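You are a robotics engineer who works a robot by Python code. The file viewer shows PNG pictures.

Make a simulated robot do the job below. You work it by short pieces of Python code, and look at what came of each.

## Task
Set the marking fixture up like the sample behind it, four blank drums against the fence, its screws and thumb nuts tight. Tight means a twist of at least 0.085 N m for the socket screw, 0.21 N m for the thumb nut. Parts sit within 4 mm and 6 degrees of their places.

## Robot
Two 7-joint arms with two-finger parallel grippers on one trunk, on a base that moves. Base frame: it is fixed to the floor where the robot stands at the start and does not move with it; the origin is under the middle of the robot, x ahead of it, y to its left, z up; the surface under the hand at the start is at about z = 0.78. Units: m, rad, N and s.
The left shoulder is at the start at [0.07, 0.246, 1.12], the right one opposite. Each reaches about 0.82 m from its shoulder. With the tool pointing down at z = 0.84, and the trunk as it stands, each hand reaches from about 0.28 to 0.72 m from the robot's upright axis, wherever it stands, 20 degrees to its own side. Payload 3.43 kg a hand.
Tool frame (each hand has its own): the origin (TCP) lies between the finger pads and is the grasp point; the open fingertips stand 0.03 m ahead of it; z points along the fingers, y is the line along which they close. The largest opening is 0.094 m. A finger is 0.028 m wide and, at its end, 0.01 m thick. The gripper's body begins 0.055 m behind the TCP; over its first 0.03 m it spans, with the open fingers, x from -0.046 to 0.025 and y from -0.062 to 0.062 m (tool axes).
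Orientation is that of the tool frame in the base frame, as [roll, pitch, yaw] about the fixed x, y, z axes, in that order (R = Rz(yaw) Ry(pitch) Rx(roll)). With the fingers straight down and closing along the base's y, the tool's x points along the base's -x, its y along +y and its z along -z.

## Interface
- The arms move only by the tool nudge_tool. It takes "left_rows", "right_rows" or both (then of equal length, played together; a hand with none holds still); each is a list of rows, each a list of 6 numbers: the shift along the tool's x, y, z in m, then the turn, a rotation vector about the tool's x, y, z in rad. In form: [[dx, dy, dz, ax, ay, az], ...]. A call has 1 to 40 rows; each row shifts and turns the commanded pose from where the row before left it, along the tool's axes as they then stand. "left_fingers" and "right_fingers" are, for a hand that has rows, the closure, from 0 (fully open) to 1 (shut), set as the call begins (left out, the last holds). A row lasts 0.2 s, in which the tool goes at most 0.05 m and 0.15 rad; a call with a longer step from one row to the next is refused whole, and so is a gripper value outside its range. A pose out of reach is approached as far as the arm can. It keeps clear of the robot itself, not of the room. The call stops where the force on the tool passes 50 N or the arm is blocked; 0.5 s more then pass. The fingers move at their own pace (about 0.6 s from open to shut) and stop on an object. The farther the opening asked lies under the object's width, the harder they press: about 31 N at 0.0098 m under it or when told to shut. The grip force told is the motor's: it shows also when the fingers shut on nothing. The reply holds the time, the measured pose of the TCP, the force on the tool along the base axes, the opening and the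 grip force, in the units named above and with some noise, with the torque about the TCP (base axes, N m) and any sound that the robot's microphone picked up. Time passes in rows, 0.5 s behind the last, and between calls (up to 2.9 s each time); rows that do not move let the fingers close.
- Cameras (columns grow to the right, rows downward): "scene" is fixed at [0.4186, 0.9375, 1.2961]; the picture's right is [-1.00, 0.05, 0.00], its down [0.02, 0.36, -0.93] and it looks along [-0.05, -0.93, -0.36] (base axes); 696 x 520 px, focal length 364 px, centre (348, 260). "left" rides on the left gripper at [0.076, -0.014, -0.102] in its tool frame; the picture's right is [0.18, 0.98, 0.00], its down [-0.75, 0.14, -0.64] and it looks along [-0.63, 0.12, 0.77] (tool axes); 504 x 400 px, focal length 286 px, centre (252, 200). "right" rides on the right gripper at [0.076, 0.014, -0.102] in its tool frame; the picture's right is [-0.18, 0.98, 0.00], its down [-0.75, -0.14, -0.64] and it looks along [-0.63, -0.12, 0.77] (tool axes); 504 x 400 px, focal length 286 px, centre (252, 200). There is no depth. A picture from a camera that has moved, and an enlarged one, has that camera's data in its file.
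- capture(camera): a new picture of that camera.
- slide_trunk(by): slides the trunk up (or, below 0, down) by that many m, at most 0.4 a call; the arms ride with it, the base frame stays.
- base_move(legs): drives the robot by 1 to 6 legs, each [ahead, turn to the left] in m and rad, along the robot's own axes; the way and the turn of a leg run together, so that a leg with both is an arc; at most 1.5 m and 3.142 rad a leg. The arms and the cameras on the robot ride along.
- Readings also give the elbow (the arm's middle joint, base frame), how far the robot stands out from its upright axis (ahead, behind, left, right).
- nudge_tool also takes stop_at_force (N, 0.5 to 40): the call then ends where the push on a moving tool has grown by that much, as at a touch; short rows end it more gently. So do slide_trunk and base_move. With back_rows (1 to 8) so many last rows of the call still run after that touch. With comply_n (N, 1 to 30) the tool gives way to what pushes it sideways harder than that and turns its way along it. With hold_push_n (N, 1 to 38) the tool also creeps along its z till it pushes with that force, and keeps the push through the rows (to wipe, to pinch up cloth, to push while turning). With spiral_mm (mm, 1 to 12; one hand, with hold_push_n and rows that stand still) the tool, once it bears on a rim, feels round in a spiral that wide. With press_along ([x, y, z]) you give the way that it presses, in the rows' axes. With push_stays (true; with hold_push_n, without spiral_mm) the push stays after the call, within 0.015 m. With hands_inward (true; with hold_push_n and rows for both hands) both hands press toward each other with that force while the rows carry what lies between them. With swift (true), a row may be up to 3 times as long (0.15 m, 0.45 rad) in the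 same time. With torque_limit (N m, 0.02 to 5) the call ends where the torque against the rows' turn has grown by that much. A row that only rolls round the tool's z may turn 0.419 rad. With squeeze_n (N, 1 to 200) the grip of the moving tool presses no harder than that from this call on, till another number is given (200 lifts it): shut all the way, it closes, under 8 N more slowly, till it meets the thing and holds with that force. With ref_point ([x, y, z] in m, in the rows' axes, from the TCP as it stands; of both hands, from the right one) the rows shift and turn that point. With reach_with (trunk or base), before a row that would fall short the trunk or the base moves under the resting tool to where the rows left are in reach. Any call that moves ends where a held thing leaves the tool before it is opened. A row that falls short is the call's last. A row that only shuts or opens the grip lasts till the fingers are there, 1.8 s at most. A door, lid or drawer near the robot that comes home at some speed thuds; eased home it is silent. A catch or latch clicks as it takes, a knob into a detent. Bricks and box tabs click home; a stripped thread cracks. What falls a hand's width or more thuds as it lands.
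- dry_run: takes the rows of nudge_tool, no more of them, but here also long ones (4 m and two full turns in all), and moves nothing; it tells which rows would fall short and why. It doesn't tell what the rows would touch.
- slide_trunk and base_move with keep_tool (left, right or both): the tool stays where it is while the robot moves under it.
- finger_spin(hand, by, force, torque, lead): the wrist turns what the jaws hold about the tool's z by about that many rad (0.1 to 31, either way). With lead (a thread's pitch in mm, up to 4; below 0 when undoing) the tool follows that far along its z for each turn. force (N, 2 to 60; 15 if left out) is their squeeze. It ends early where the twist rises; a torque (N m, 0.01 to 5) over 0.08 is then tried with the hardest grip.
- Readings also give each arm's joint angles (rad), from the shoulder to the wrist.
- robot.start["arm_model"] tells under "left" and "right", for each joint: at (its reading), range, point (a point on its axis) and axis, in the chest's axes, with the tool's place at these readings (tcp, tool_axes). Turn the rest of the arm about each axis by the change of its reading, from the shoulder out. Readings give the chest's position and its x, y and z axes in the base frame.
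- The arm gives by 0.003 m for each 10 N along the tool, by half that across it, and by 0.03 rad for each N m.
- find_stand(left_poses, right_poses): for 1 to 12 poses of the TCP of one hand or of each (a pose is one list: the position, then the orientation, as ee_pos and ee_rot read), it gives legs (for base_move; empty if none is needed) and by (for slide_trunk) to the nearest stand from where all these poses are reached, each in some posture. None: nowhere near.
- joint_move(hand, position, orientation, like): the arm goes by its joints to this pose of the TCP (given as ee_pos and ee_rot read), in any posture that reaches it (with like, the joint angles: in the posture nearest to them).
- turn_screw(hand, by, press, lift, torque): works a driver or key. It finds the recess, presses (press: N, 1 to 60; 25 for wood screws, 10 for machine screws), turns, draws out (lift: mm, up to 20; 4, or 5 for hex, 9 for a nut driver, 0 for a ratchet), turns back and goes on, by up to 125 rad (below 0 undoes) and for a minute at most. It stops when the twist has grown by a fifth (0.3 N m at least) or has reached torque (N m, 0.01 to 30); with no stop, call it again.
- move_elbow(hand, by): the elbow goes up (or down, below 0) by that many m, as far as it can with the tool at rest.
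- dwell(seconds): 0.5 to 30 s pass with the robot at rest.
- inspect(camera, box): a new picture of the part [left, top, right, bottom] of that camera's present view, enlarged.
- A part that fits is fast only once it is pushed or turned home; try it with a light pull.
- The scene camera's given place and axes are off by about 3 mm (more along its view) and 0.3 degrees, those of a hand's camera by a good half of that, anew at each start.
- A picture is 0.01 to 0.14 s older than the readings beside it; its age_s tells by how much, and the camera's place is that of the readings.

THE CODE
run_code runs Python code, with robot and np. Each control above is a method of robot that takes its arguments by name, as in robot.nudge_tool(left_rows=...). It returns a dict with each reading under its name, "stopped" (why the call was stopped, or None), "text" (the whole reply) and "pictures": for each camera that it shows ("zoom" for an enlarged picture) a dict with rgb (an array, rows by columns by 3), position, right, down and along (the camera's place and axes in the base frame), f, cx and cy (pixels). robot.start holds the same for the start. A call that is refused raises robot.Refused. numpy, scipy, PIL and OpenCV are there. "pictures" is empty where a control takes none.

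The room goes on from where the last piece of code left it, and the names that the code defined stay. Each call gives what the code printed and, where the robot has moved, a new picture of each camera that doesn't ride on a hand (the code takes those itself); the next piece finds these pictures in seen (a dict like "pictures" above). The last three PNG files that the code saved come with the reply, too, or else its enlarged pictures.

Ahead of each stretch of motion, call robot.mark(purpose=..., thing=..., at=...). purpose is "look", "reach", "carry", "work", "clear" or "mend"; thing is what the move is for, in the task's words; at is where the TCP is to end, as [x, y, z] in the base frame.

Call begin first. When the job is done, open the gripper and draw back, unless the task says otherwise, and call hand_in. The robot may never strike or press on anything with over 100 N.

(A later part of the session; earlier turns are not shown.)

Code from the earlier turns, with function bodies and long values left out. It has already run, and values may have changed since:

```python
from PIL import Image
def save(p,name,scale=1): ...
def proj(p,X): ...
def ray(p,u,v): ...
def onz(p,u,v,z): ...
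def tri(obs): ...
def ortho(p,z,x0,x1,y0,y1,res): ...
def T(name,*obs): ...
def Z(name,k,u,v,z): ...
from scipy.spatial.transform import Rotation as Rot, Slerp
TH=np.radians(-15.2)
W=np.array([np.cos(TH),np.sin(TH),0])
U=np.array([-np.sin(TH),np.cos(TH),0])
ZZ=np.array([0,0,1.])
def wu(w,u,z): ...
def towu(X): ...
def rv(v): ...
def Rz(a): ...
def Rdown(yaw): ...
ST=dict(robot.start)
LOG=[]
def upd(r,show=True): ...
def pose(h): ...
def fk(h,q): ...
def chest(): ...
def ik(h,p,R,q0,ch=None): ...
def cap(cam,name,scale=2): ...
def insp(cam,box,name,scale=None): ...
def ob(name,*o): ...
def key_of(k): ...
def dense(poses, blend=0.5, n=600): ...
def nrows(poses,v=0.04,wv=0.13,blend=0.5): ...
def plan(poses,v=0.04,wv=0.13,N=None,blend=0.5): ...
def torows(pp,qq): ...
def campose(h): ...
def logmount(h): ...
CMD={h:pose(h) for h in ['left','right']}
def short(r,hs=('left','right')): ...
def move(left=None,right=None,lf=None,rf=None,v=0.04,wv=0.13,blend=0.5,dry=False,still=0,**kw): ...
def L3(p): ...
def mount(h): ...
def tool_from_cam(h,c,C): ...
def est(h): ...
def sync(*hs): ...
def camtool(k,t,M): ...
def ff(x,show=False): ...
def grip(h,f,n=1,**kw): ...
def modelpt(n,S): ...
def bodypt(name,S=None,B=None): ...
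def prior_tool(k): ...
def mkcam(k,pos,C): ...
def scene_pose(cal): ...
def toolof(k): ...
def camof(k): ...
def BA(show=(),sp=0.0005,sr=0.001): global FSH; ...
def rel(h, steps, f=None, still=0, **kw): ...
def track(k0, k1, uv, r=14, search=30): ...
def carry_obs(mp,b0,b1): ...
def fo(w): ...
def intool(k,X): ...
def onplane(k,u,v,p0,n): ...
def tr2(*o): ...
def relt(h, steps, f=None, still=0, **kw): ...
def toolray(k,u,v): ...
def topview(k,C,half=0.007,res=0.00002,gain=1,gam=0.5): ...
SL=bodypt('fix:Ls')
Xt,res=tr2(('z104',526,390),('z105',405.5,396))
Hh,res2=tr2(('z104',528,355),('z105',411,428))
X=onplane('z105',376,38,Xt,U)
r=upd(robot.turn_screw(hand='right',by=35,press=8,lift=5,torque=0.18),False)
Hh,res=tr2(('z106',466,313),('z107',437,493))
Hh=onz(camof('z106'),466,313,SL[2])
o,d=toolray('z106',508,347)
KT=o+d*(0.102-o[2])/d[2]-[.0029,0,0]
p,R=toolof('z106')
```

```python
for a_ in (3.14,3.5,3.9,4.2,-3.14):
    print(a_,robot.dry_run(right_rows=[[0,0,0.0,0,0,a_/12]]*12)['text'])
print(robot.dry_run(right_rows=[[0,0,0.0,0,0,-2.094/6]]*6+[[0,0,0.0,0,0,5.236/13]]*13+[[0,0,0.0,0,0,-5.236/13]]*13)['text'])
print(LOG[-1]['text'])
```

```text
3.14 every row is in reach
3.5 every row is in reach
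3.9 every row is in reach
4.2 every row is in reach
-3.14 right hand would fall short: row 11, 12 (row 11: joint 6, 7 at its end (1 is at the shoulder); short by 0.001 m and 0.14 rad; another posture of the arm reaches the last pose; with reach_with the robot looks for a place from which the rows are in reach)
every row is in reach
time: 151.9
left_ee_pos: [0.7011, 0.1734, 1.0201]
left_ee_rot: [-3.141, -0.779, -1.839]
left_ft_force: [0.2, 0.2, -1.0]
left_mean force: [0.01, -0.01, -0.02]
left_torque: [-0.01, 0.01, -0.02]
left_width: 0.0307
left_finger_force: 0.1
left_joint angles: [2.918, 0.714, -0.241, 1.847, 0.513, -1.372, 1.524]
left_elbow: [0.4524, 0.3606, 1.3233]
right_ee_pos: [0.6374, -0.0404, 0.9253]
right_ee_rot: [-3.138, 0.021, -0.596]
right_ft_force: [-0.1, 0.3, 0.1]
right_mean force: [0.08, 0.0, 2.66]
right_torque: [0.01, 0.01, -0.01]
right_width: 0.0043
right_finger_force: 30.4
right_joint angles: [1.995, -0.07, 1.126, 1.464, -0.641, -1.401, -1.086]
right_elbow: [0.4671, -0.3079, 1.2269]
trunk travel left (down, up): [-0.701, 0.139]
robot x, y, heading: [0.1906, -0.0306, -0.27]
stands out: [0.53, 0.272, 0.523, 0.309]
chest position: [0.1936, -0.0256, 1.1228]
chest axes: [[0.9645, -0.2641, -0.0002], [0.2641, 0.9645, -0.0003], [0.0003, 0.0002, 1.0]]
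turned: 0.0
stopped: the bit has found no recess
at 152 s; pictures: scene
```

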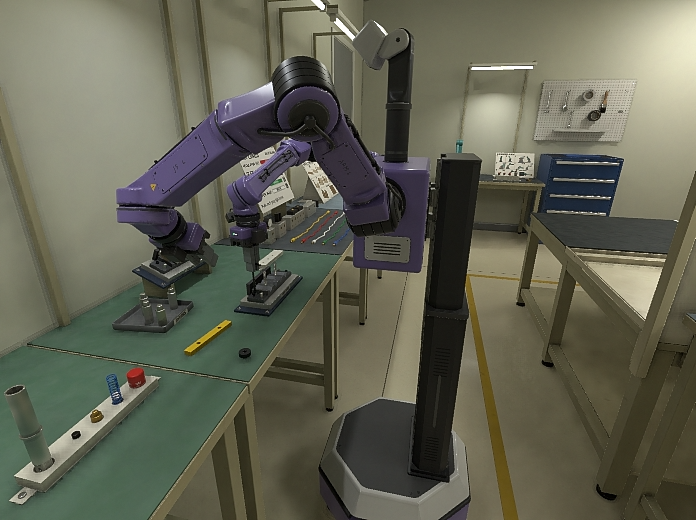

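```python
def Rx_at(ang): # tool down, its x axis at this angle from the bench's depth axis (counter-clockwise from above)
    return Rdown(TH+ang+np.pi)
sync('right');p0,R0=CMD['right']
ANG=np.radians(-19)
Rk_=Rx_at(ANG);S_=SL+wu(0.0002,0.0004,0);S_[2]=0.8237
tg=S_+0.003*ZZ-Rk_@KT
robot.mark(purpose='mend',thing='hex key over the left socket screw',at=L3(tg))
move(right=[(p0+0.004*ZZ,R0),(tg,Rk_)],v=0.004,blend=0.3,still=1)
insp('right',[210,70,290,133.5],'z109');insp('scene',[236,280,276,310],'z110')
```

```text
t 153.1 stopped None
right wuz [629.6 129.  929.6] dCMD [-0.  -0.8  0.9] [4. 2. 6.] F [ 0.4 -0.5  0.3] T [-0.    0.01 -0.02] w 0.0043 g 31.1 q [2.004, -0.073, 1.122, 1.459, -0.648, -1.401, -1.089]
  > right joints allow a turn about the tool's z of: [1.92, -2.618]
at 153 s; pictures: scene, z109.png, z110.png
```

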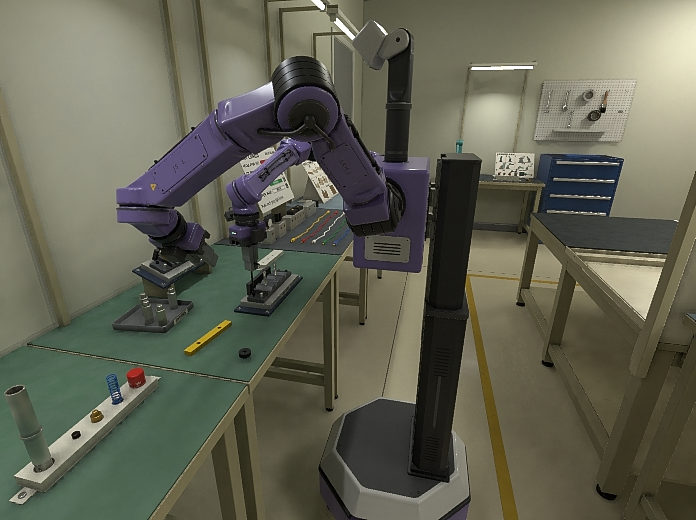

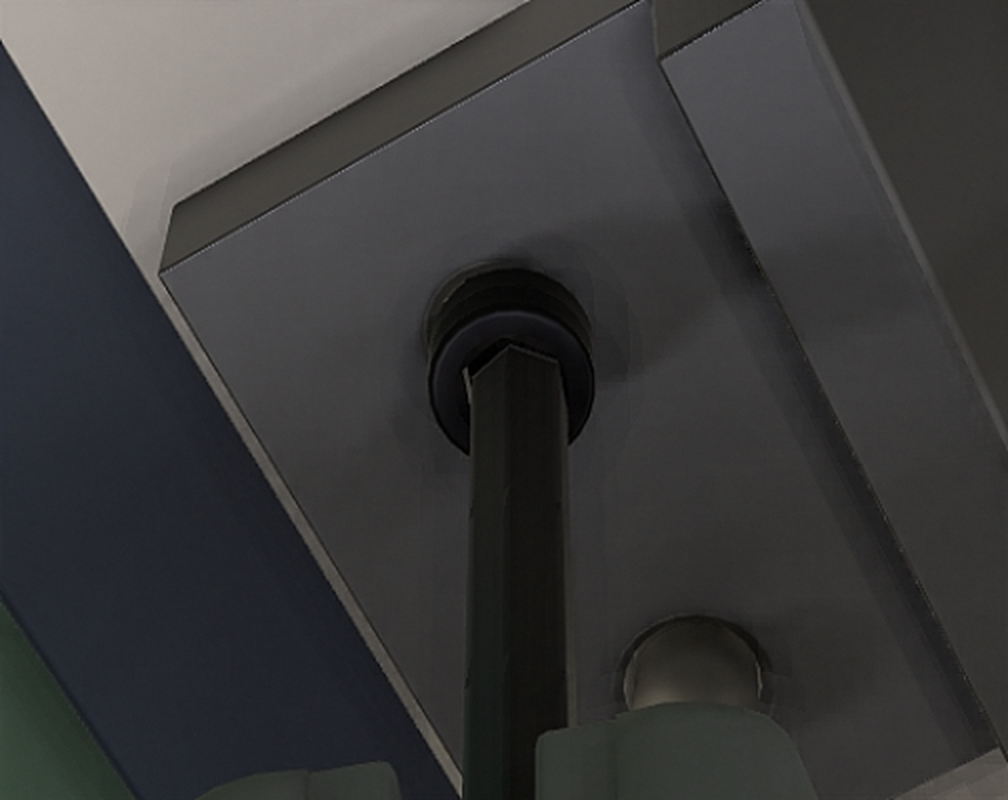

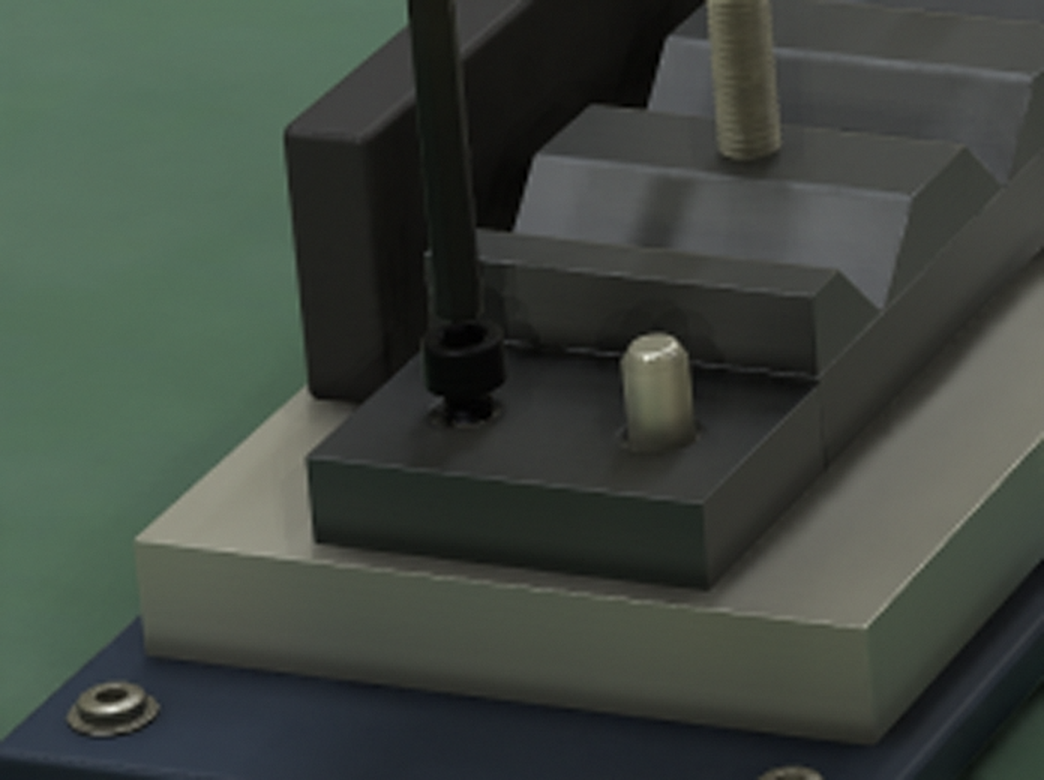

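```python
def tipoff(k,uvT,uvH,zH):
    o,d=toolray(k,*uvT);kt=o+d*(0.102-o[2])/d[2]-[.0029,0,0]
    p,R=toolof(k);H=onz(camof(k),*uvH,zH);return kt,towu(H-(p+R@kt))*1e3
kt,d=tipoff('z109',(509,346),(511,392),0.8237);print(kt*1e3,d)
Xt,res=tr2(('z109',517,390),('z110',459,313));Hh,res2=tr2(('z109',511,392),('z110',463,338));print(res*1e3,res2*1e3,towu(Hh-Xt)*1e3,towu(Hh))
robot.mark(purpose='work',thing='left socket screw, tighten',at=L3(est('right')[0]-0.010*ZZ))
rel('right',[(d[0]*0.7,d[1]*0.7,-0.5),(0,0,-1.5),(0,0,-1.5),(0,0,-1.5),(0,0,-1.5),(0,0,-1),(0,0,-1),(0,0,-1)],stop_at_force=5)
insp('right',[210,70,290,133.5],'z111');insp('scene',[236,280,276,310],'z112')
```

```text
[  0.1026  -0.5071 102.    ] [-0.6949  0.9148 -3.2606]
[0.2554 0.2554] [0.1848 0.1848] [-0.8078  0.9462 -2.8103] [0.6294 0.1306 0.824 ]
t 155.4 stopped stopped in row 8 (right hand): the force on the tool changed by as much as was asked; the commanded pose now lies on the row's line, as far along as the tool got
right wuz [628.3 129.6 923. ] dCMD [-1.3 -0.   3.5] [-1. -2.  0.] F [0.1 0.4 0.7] T [-0.02 -0.04  0.  ] w 0.0043 g 31.1 q [1.995, -0.082, 1.114, 1.457, -0.658, -1.388, -1.091]
  > right joints allow a turn about the tool's z of: [1.745, -2.618]
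  > stopped in row 8 (right hand): the force on the tool changed by as much as was asked; the commanded pose now lies on the row's line, as far along as the tool got
at 155 s; pictures: scene, z111.png, z112.png
```

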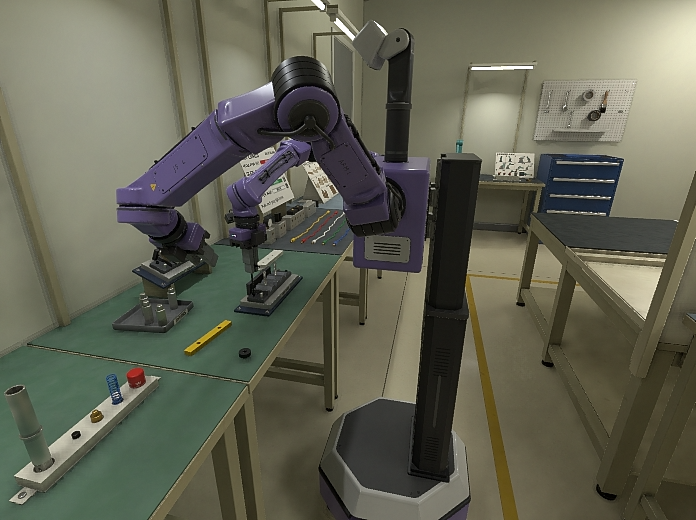

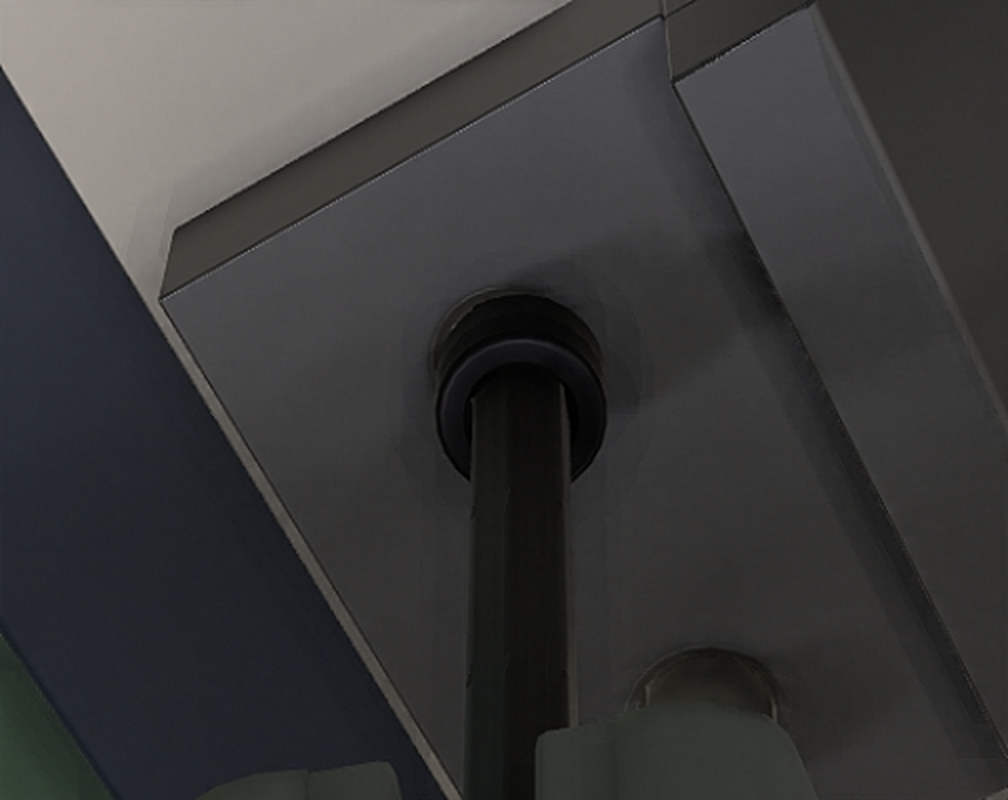

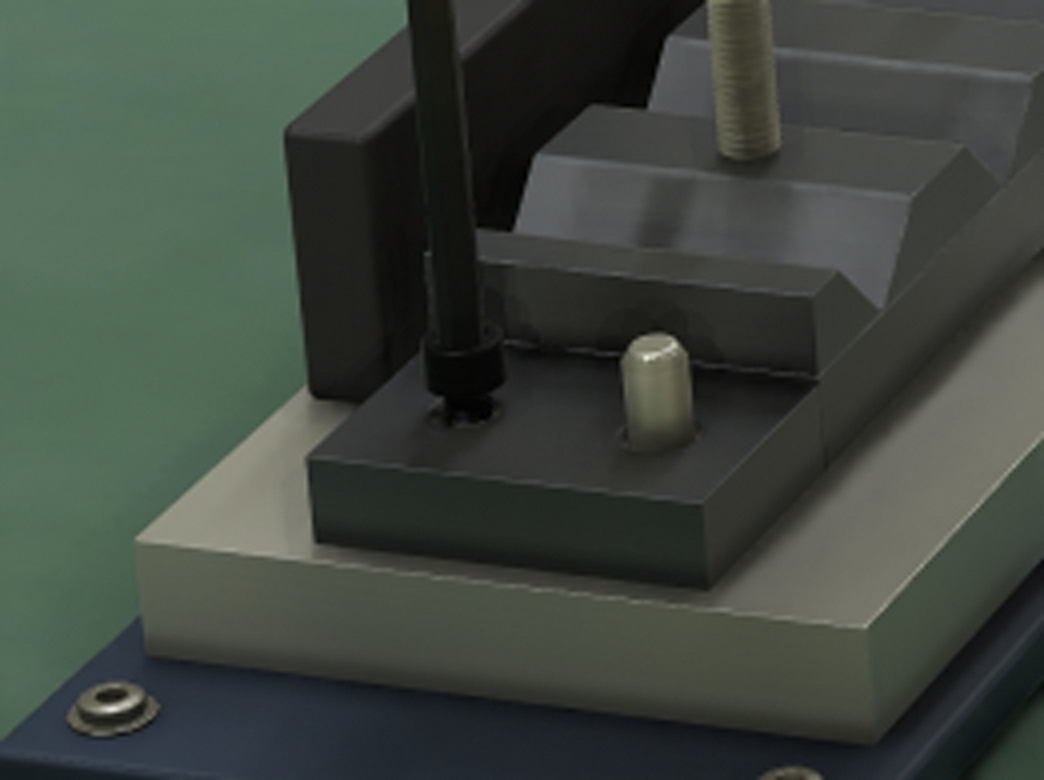

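```python
def roll_rows(a,step=0.3,dz=0.0):
    n=int(np.ceil(abs(a)/step))+1;w=np.ones(n);w[0]=w[-1]=0.5;w/=w.sum()
    return [[0.,0.,float(dz*x),0.,0.,float(a*x)] for x in w]
def xang(h):
    R=est(h)[1];return np.degrees(np.arctan2(R[:,0]@U,R[:,0]@W))
def stroke(h,a,step=0.3,**kw):
    r=upd(robot.nudge_tool(**{h+'_rows':roll_rows(a,step)},**kw),False);sync(h);short(r,[h]);print('x angle',round(xang(h),1),'tilt',(towu(CMD[h][1][:,2])[:2]*1e3).round(0));return r
stroke('right',3.14,hold_push_n=4,torque_limit=0.15)
insp('right',[210,70,290,133.5],'z113');insp('scene',[236,280,276,310],'z114')
```

```text
t 158.0 stopped stopped in row 9 (right hand): the arm was blocked (upper arm on the robot's body); the commanded pose is now the measured one
right wuz [629.8 130.9 921.9] dCMD [-0.4  1.1 -0.3] [-1.  1.  1.] F [ 0.1 -0.6  1.3] T [-0.03  0.07  0.01] w 0.0043 g 31.0 q [2.335, -0.33, 0.761, 1.454, -0.134, -1.08, 0.391]
  > right joints allow a turn about the tool's z of: [0.0, -4.189]
  > the right upper arm leant on something, up to 52 N
  > hardest press of base, trunk or arm so far: 52 N
  > stops so far: 1
  > stopped in row 9 (right hand): the arm was blocked (upper arm on the robot's body); the commanded pose is now the measured one
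x angle -127.2 tilt [2. 9.]
at 158 s; hardest press of base, trunk or arm so far: 52 N; pictures: scene, z113.png, z114.png
```

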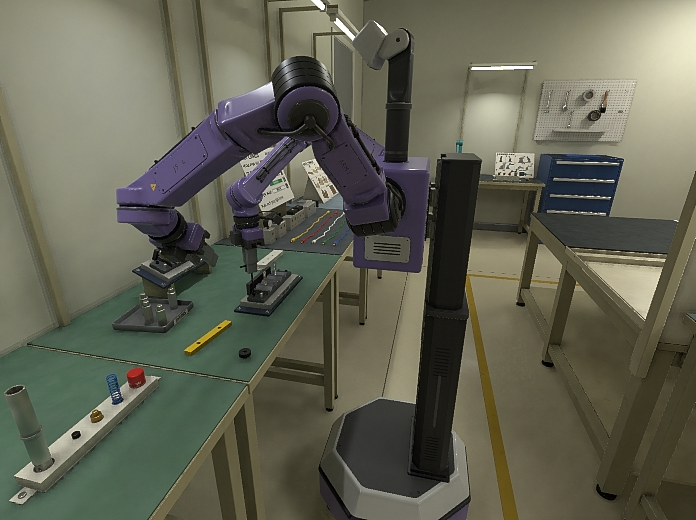

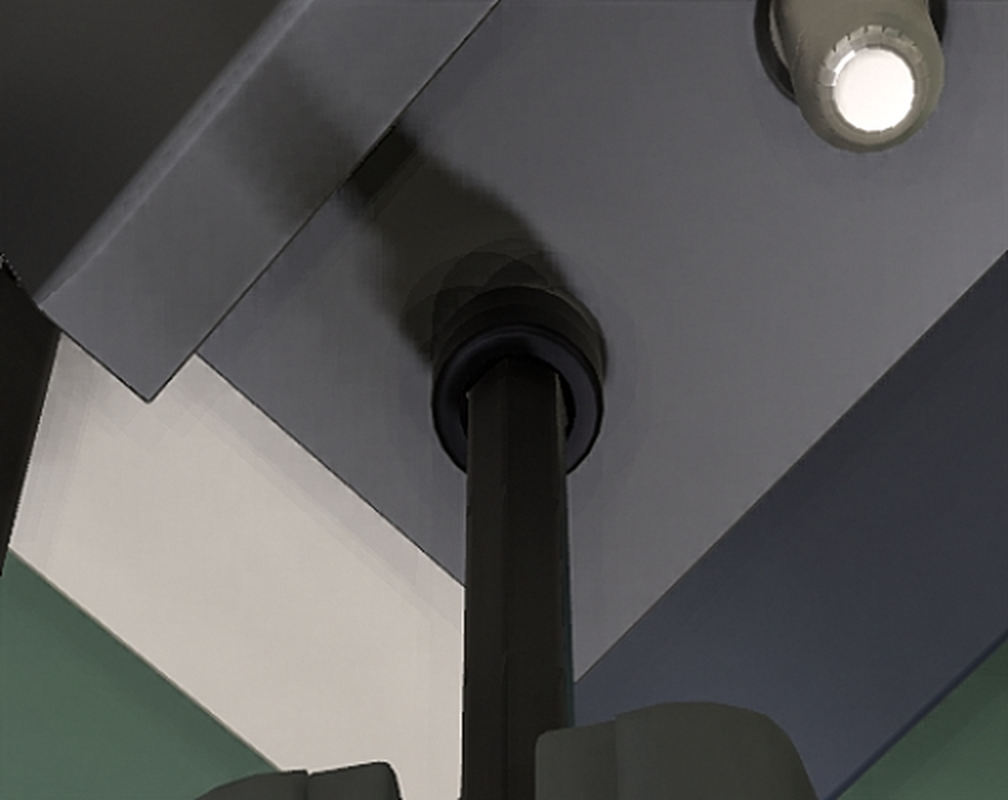

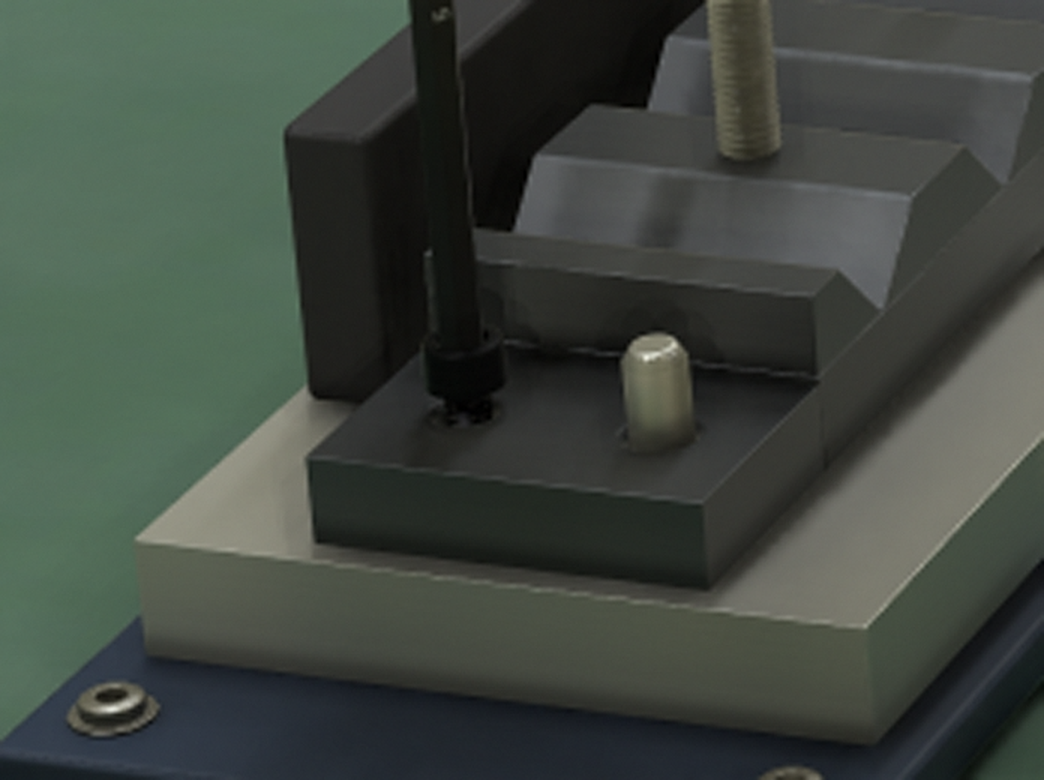

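```python
def turnback(h,deg,S,lift=0.0062,step=0.40):
    # draw the key out, roll back counter-clockwise by deg, end with the tip over S
    p0,R0=est(h);a0=np.radians(xang(h));a=np.radians(deg)
    Rt=Rx_at(a0+a);pt=S-Rt@KT;pt[2]=p0[2]+lift
    Rs=Rx_at(a0);ps=p0+lift*ZZ
    rows=torows(np.array([p0,p0+0.4*lift*ZZ,ps]),Rot.from_matrix([R0,R0,Rs]))
    rr=roll_rows(-a,step);rows+=rr
    dd=Rt.T@(pt-ps);rows.append([float(dd[0]),float(dd[1]),float(dd[2]),0.,0.,0.])
    r=upd(robot.nudge_tool(**{h+'_rows':rows}),False);CMD[h]=(pt,Rt);short(r,[h]);logmount(h);sync(h)
    print('x angle',round(xang(h),1),'tilt',(towu(CMD[h][1][:,2])[:2]*1e3).round(0),'elbow',towu(np.array(ST[h+'_elbow'])));return r
S_=SL+wu(-0.0001,0.0005,0)
robot.mark(purpose='work',thing='left socket screw, tighten',at=L3(est('right')[0]-0.003*ZZ))
turnback('right',242,S_)
insp('right',[210,70,290,133.5],'z115');insp('scene',[236,280,276,310],'z116')
```

```text
t 161.4 stopped None
right wuz [629.3 130.6 928.9] dCMD [-0.9 -0.1  0.5] [ 0. -3. -6.] F [ 0.2  0.3 -0.4] T [-0.01 -0.   -0.01] w 0.0043 g 30.6 q [1.412, 0.007, 1.721, 1.45, -1.035, -2.094, -3.005]
  > right joints allow a turn about the tool's z of: [5.585, -0.349]
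  > the right upper arm leant on something, up to 32 N
  > hardest press of base, trunk or arm so far: 52 N
  > stops so far: 1
x angle 114.4 tilt [3. 1.] elbow [ 0.5487 -0.1935  1.084 ]
at 161 s; hardest press of base, trunk or arm so far: 52 N; pictures: scene, z115.png, z116.png
```

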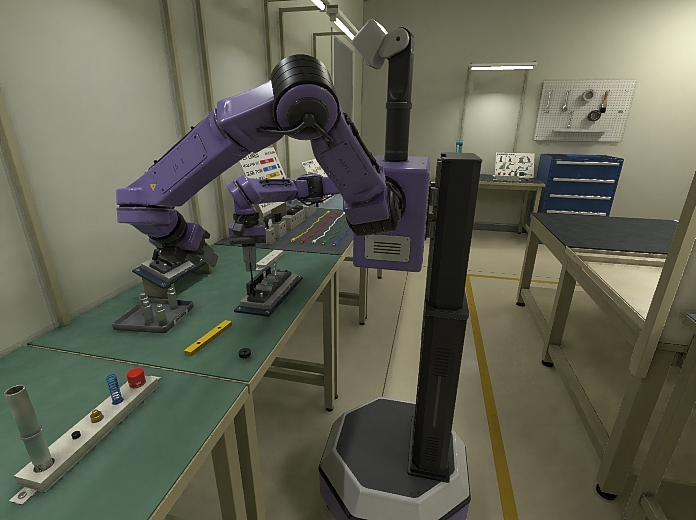

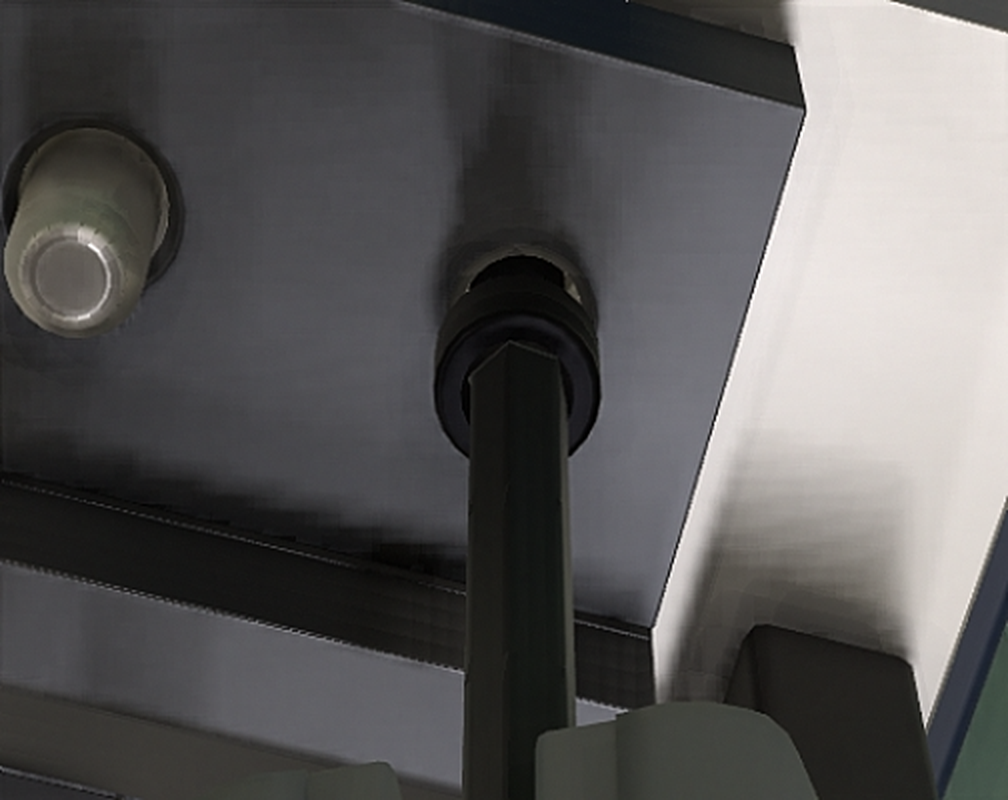

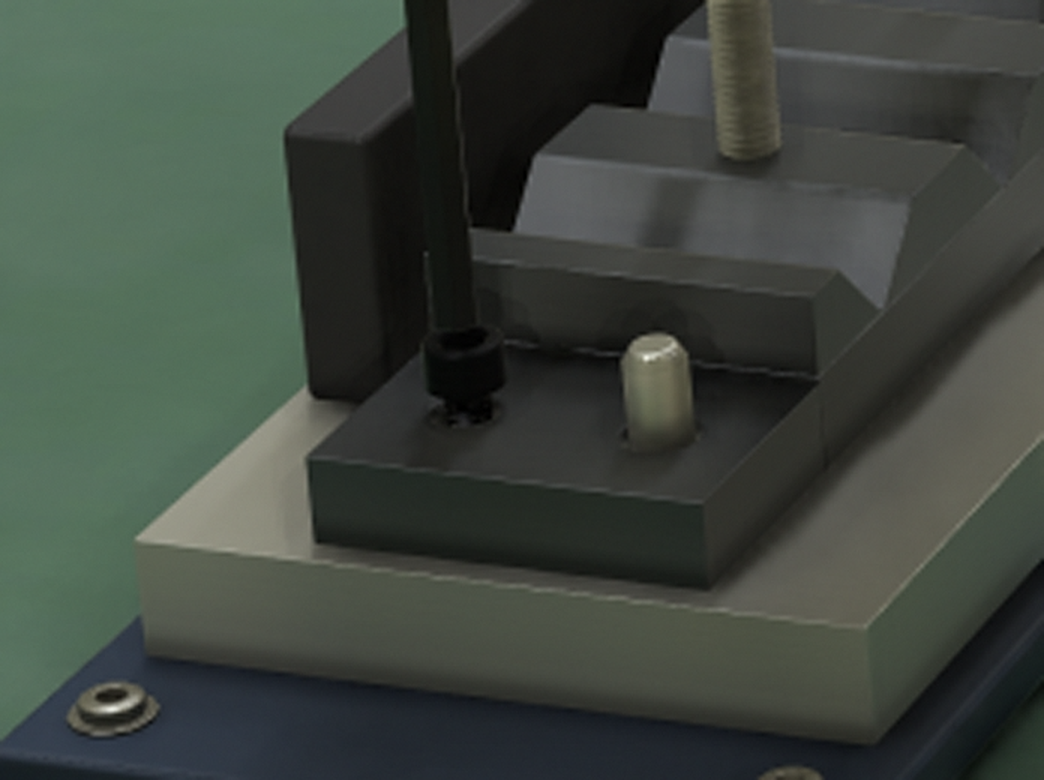

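```python
def insert(h,d,depth=8.5):
    n=int(np.ceil((depth-0.5)/1.4))
    return rel(h,[(d[0],d[1],-0.5)]+[(0,0,-(depth-0.5)/n)]*n,stop_at_force=4)
def drive(h,a,step=0.3,push=0.0008,lim=0.15,pitch=0.001):
    rows=roll_rows(a,step,dz=a/(2*np.pi)*pitch);rows[0][2]+=push
    r=upd(robot.nudge_tool(**{h+'_rows':rows},torque_limit=lim),False);sync(h);short(r,[h]);logmount(h)
    print('x angle',round(xang(h),1),'tilt',(towu(CMD[h][1][:,2])[:2]*1e3).round(0),'elbow',towu(np.array(ST[h+'_elbow'])));return r
ZH=0.8233
KT,d=tipoff('z115',(511,340),(517,391),ZH);print(KT*1e3,d)
insert('right',d*0.8)
zin=est('right')[0][2];print('tip depth',(ZH-(zin-0.102))*1e3)
if ZH-(zin-0.102)>0.0018:
    drive('right',np.radians(240))
insp('right',[210,70,290,133.5],'z117');insp('scene',[236,280,276,310],'z118')
```

```text
[  0.417   -0.3316 102.    ] [ 0.1158 -1.3248 -3.2478]
t 163.1 stopped None
right wuz [629.3 129.6 922.3] dCMD [-0.3 -0.7  2.3] [-3. -1.  7.] F [ 0.8 -0.5  3. ] T [-0.04 -0.02  0.  ] w 0.0043 g 31.3 q [1.398, 0.009, 1.726, 1.45, -1.047, -2.103, -3.012]
  > right joints allow a turn about the tool's z of: [5.934, 0.0]
  > hardest press of base, trunk or arm so far: 52 N
  > stops so far: 1
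tip depth 2.745747918937669
t 166.6 stopped None
right wuz [629.3 130.  921.3] dCMD [-0.   0.6  0.2] [-1. -0. -1.] F [-0.1 -0.3  5.2] T [0.01 0.04 0.04] w 0.0043 g 30.4 q [2.018, -0.094, 1.089, 1.452, -0.634, -1.361, 0.74]
  > right joints allow a turn about the tool's z of: [1.745, -4.189]
  > hardest press of base, trunk or arm so far: 52 N
  > stops so far: 1
x angle -125.1 tilt [1. 7.] elbow [ 0.5263 -0.1685  1.2294]
at 167 s; hardest press of base, trunk or arm so far: 52 N; pictures: scene, z117.png, z118.png
```

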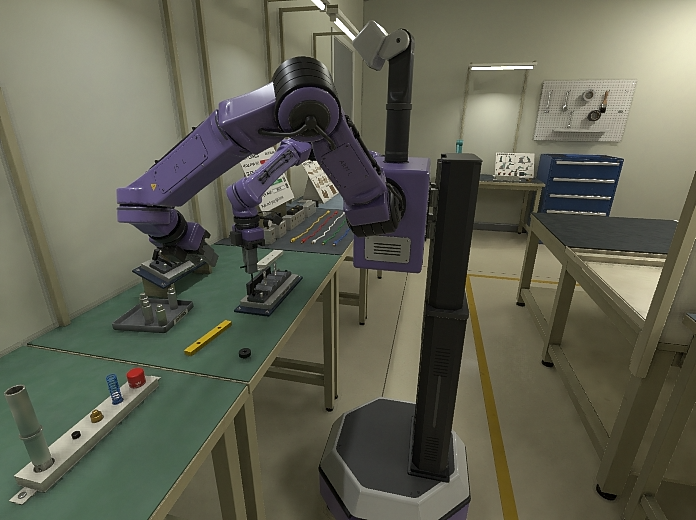

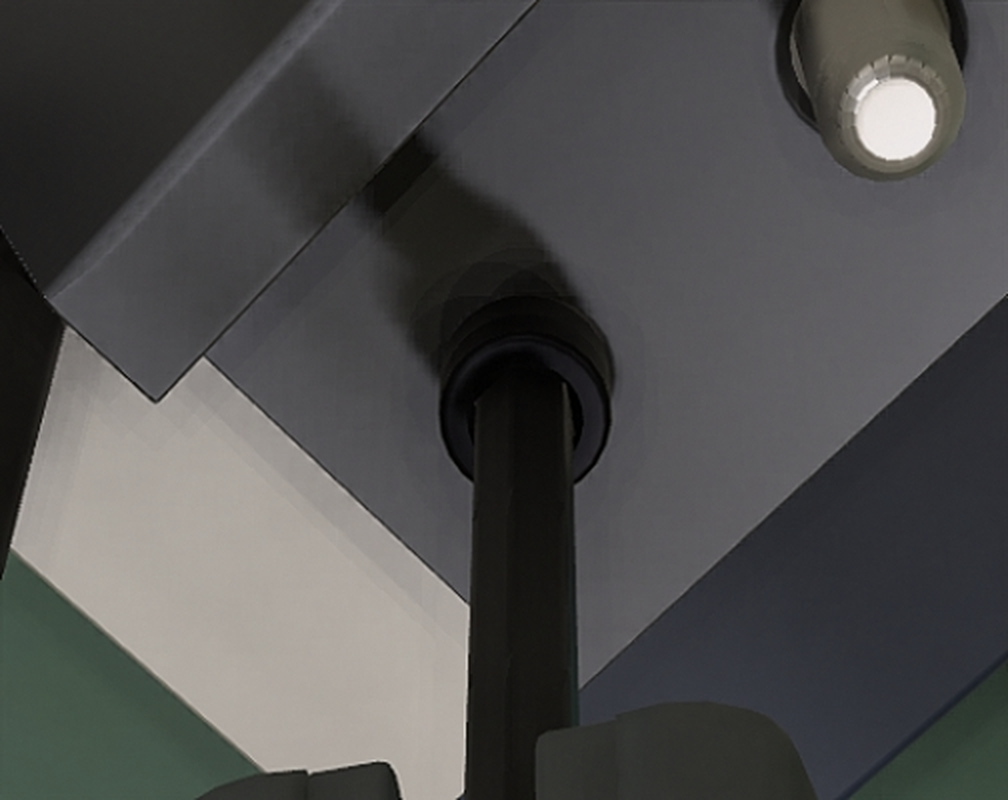

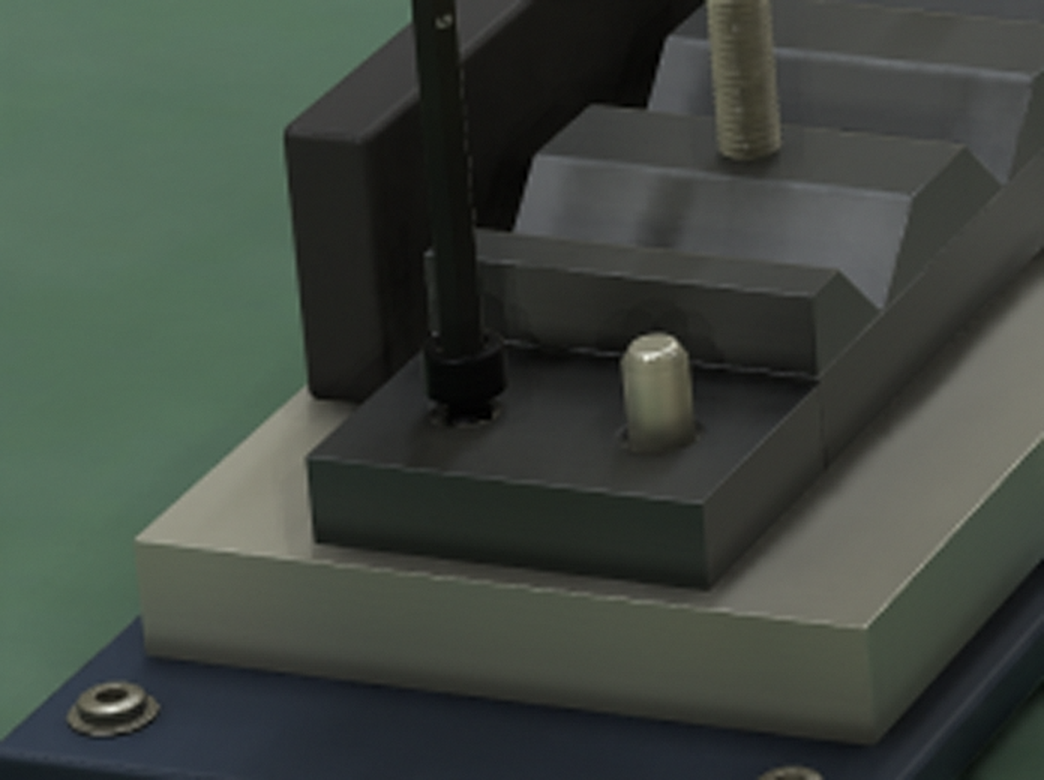

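```python
drive('right',np.radians(58),push=0)
turnback('right',299,S_-0.0005*U,lift=0.0075)
insp('right',[210,70,290,133.5],'z119');insp('scene',[236,280,276,310],'z120')
def headdrop(k0,k1,uv,S):
    x,y,q=track(k0,k1,uv,22,40);c=camof(k0);a=proj(c,S);b=proj(c,S-0.001*ZZ);return (y-uv[1])/(b[1]-a[1]),q
print(headdrop('z108','z120',(465,380),SL))
```

```text
t 168.1 stopped None
right wuz [629.6 130.2 921.1] dCMD [-0.6  0.3 -0.6] [ 1. -1. -0.] F [-0.4  0.9  5.3] T [ 0.04  0.06 -0.01] w 0.0043 g 30.8 q [2.178, -0.204, 0.916, 1.447, -0.414, -1.206, 1.58]
  > right joints allow a turn about the tool's z of: [0.698, -5.236]
  > hardest press of base, trunk or arm so far: 52 N
  > stops so far: 1
x angle 176.8 tilt [1. 1.] elbow [ 0.5022 -0.1419  1.2668]
t 172.1 stopped None
right wuz [629.5 130.2 927.5] dCMD [-0.6  0.5 -1.7] [-1.  0. -1.] F [0.1 0.1 0. ] T [0.   0.02 0.02] w 0.0043 g 30.9 q [1.377, 0.002, 1.754, 1.449, -1.045, -2.143, -3.009]
  > right joints allow a turn about the tool's z of: [5.934, -0.349]
  > hardest press of base, trunk or arm so far: 52 N
  > stops so far: 1
x angle 115.8 tilt [-1. -1.] elbow [ 0.5499 -0.192   1.0693]
(np.float64(1.1370541694282337), np.float32(0.53789455))
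at 172 s; hardest press of base, trunk or arm so far: 52 N; pictures: scene, z119.png, z120.png
```

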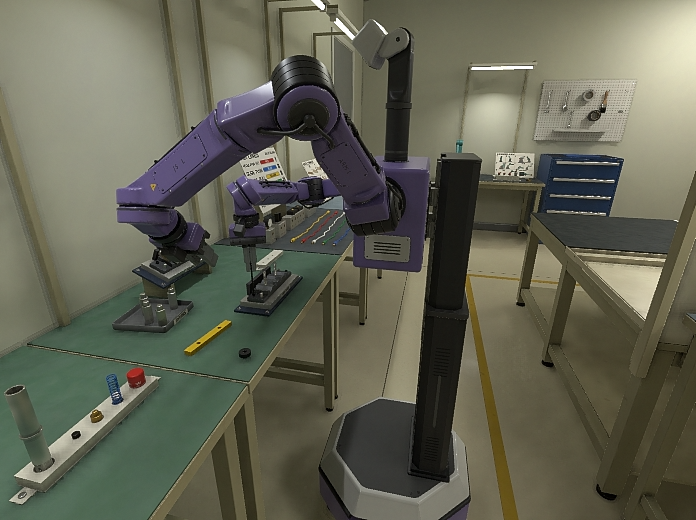

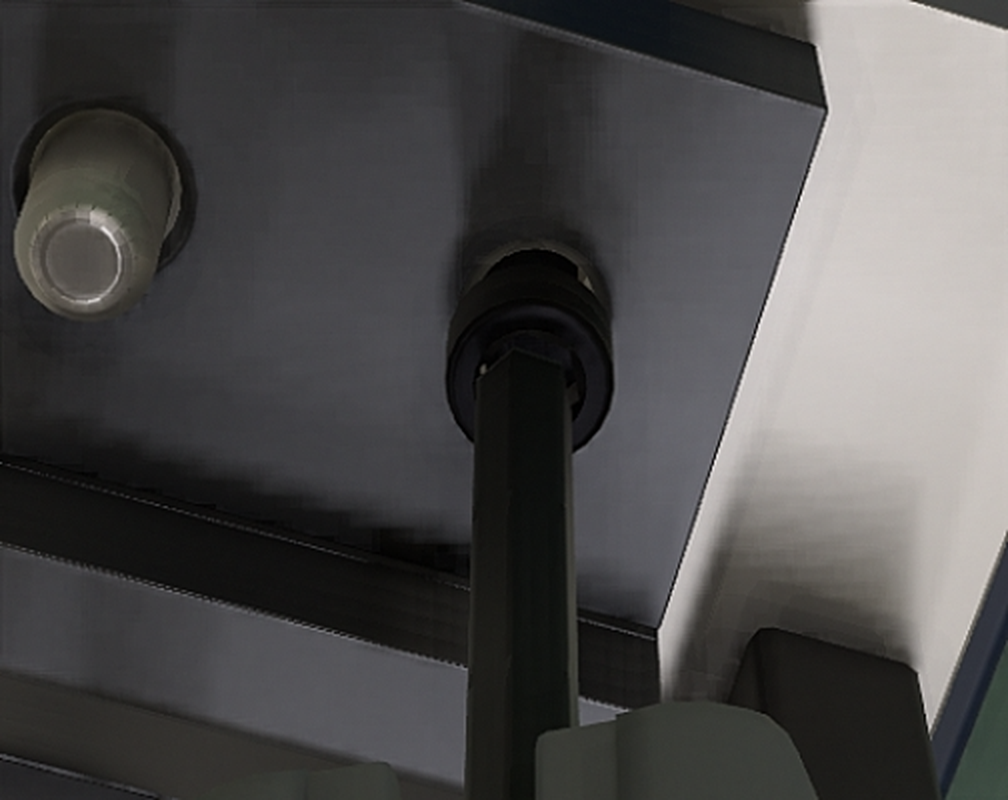

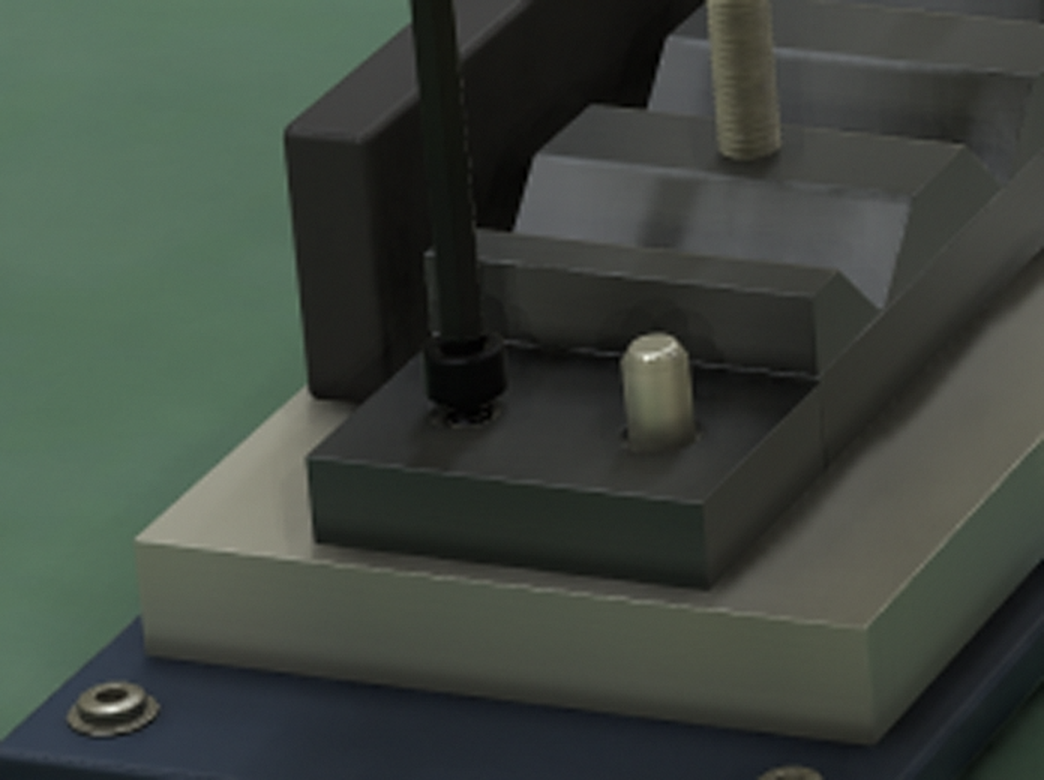

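```python
def insert(h,d,depth=8.5,yaw=0):
    n=int(np.ceil((depth-0.5)/1.4))
    return rel(h,[(d[0],d[1],-0.5,0,0,yaw)]+[(0,0,-(depth-0.5)/n)]*n,stop_at_force=4)
def cycle(k,uvT,uvH,S,back=True,deg=300,yaw=0,backdeg=None):
    global KT,ZH
    KT,d=tipoff(k,uvT,uvH,ZH);print(KT*1e3,d)
    insert('right',d*0.8,depth=-d[2]+3.0+1.3,yaw=yaw)
    dep=ZH-(est('right')[0][2]-0.102);print('tip depth',dep*1e3)
    if dep<0.0018: print('NOT IN');return
    a0=xang('right');r=drive('right',np.radians(deg),push=0.0004);t=(a0-xang('right'))%360;ZH-=t/360*0.001;print('turned',t,'ZH',ZH)
    if back and not r['stopped']: turnback('right',backdeg or deg+1,S,lift=0.007)
ZH=0.8226
cycle('z119',(514,347),(529,383),S_-0.0005*U,yaw=15)
insp('right',[210,70,290,133.5],'z121');insp('scene',[236,280,276,310],'z122')
```

```text
[ -0.0055  -0.2389 102.    ] [ 0.3992 -0.2771 -3.0371]
t 173.6 stopped None
right wuz [630.7 128.8 922.5] dCMD [ 1.5 -1.6  2.2] [-1.  0. -1.] F [0.4 0.6 3.7] T [ 0.   -0.04  0.01] w 0.0043 g 31.0 q [1.333, -0.005, 1.787, 1.445, -1.072, -2.182, -3.012]
  > right joints allow a turn about the tool's z of: [6.283, 0.0]
  > hardest press of base, trunk or arm so far: 52 N
  > stops so far: 1
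tip depth 2.492189196898198
t 177.9 stopped None
right wuz [628.3 128.  921.2] dCMD [-0.8 -0.6  0.5] [1. 0. 1.] F [1.2 0.8 3.7] T [ 0.1  -0.09  0.03] w 0.0043 g 31.3 q [2.121, -0.152, 0.983, 1.463, -0.518, -1.25, 1.663]
  > right joints allow a turn about the tool's z of: [1.047, -5.236]
  > hardest press of base, trunk or arm so far: 52 N
  > stops so far: 1
x angle 176.4 tilt [6. 6.] elbow [ 0.5101 -0.1519  1.2532]
turned 300.2093013793765 ZH 0.8217660852739461
t 182.0 stopped None
right wuz [630.6 131.5 925.7] dCMD [ 0.8  1.5 -2. ] [-11.   5.   2.] F [ 0.7  0.4 -0.6] T [-0.03 -0.03 -0.01] w 0.0043 g 30.9 q [1.312, -0.023, 1.822, 1.435, -1.059, -2.248, -2.995]
  > right joints allow a turn about the tool's z of: [6.283, -0.175]
  > hardest press of base, trunk or arm so far: 52 N
  > stops so far: 1
x angle 117.5 tilt [ -4. -10.] elbow [ 0.5445 -0.1864  1.0516]
at 182 s; hardest press of base, trunk or arm so far: 52 N; pictures: scene, z121.png, z122.png
```

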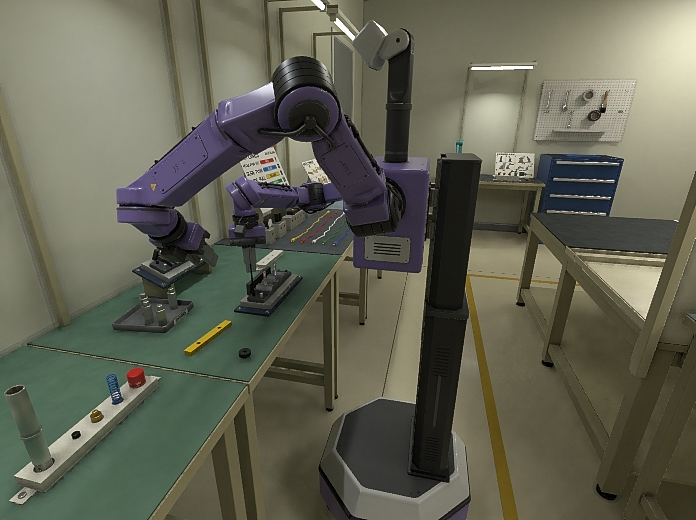

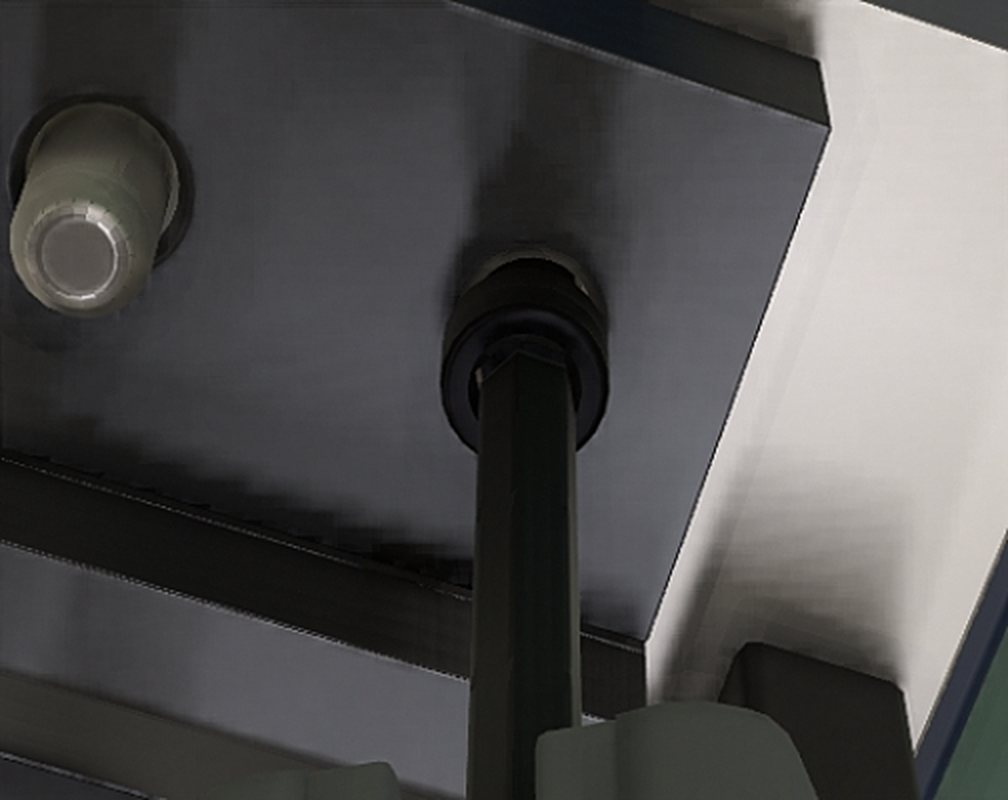

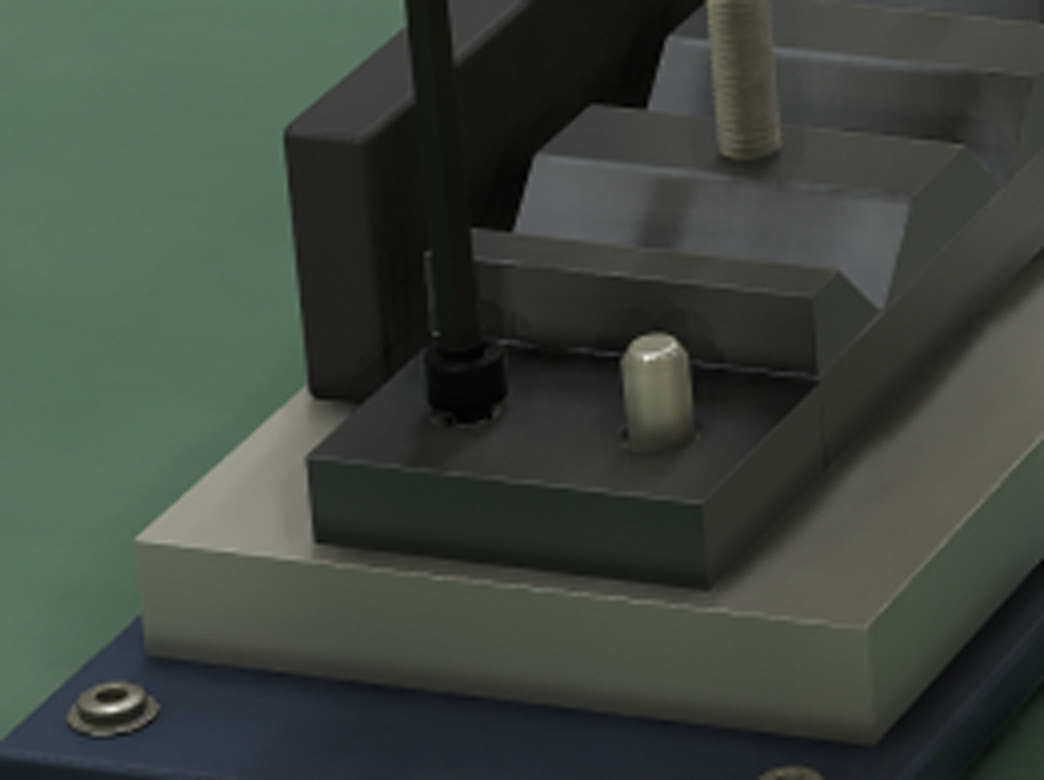

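```python
cycle('z121',(519,348),(524,388),S_-0.0005*U,deg=320,backdeg=301)
insp('right',[210,70,290,133.5],'z123');insp('scene',[236,280,276,310],'z124')
```

```text
[ -0.1137   0.0294 102.    ] [-0.1782 -0.3454 -2.1345]
t 183.5 stopped None
right wuz [630.  130.6 920.1] dCMD [-0.2 -0.3  0.6] [-1.  1. -2.] F [ 0.3 -0.   2.4] T [-0.05 -0.01  0.03] w 0.0043 g 30.6 q [1.304, -0.023, 1.819, 1.433, -1.073, -2.238, -3.002]
  > right joints allow a turn about the tool's z of: [6.283, -0.175]
  > hardest press of base, trunk or arm so far: 52 N
  > stops so far: 1
tip depth 3.3302168516463615
t 188.1 stopped None
right wuz [629.9 129.9 920.2] dCMD [-0.3 -0.2  0.2] [ 0. -0.  0.] F [ 0.  -0.4  3.3] T [-0.02  0.05  0.  ] w 0.0043 g 31.1 q [2.136, -0.188, 0.948, 1.428, -0.45, -1.251, 1.955]
  > right joints allow a turn about the tool's z of: [0.873, -5.76]
  > hardest press of base, trunk or arm so far: 52 N
  > stops so far: 1
x angle 157.3 tilt [-10.  -6.] elbow [ 0.5073 -0.1425  1.2558]
turned 320.1477749240405 ZH 0.8208767858991571
t 192.0 stopped None
right wuz [629.9 130.8 927.1] dCMD [0.4 0.8 0.1] [-0. -6.  5.] F [ 0.5  0.2 -0.8] T [-0.02  0.    0.03] w 0.0043 g 31.3 q [1.353, -0.003, 1.78, 1.45, -1.061, -2.175, -2.693]
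  > right joints allow a turn about the tool's z of: [6.109, -0.524]
  > hardest press of base, trunk or arm so far: 52 N
  > stops so far: 1
x angle 98.6 tilt [ 5. -0.] elbow [ 0.5447 -0.1917  1.0639]
at 192 s; hardest press of base, trunk or arm so far: 52 N; pictures: scene, z123.png, z124.png
```

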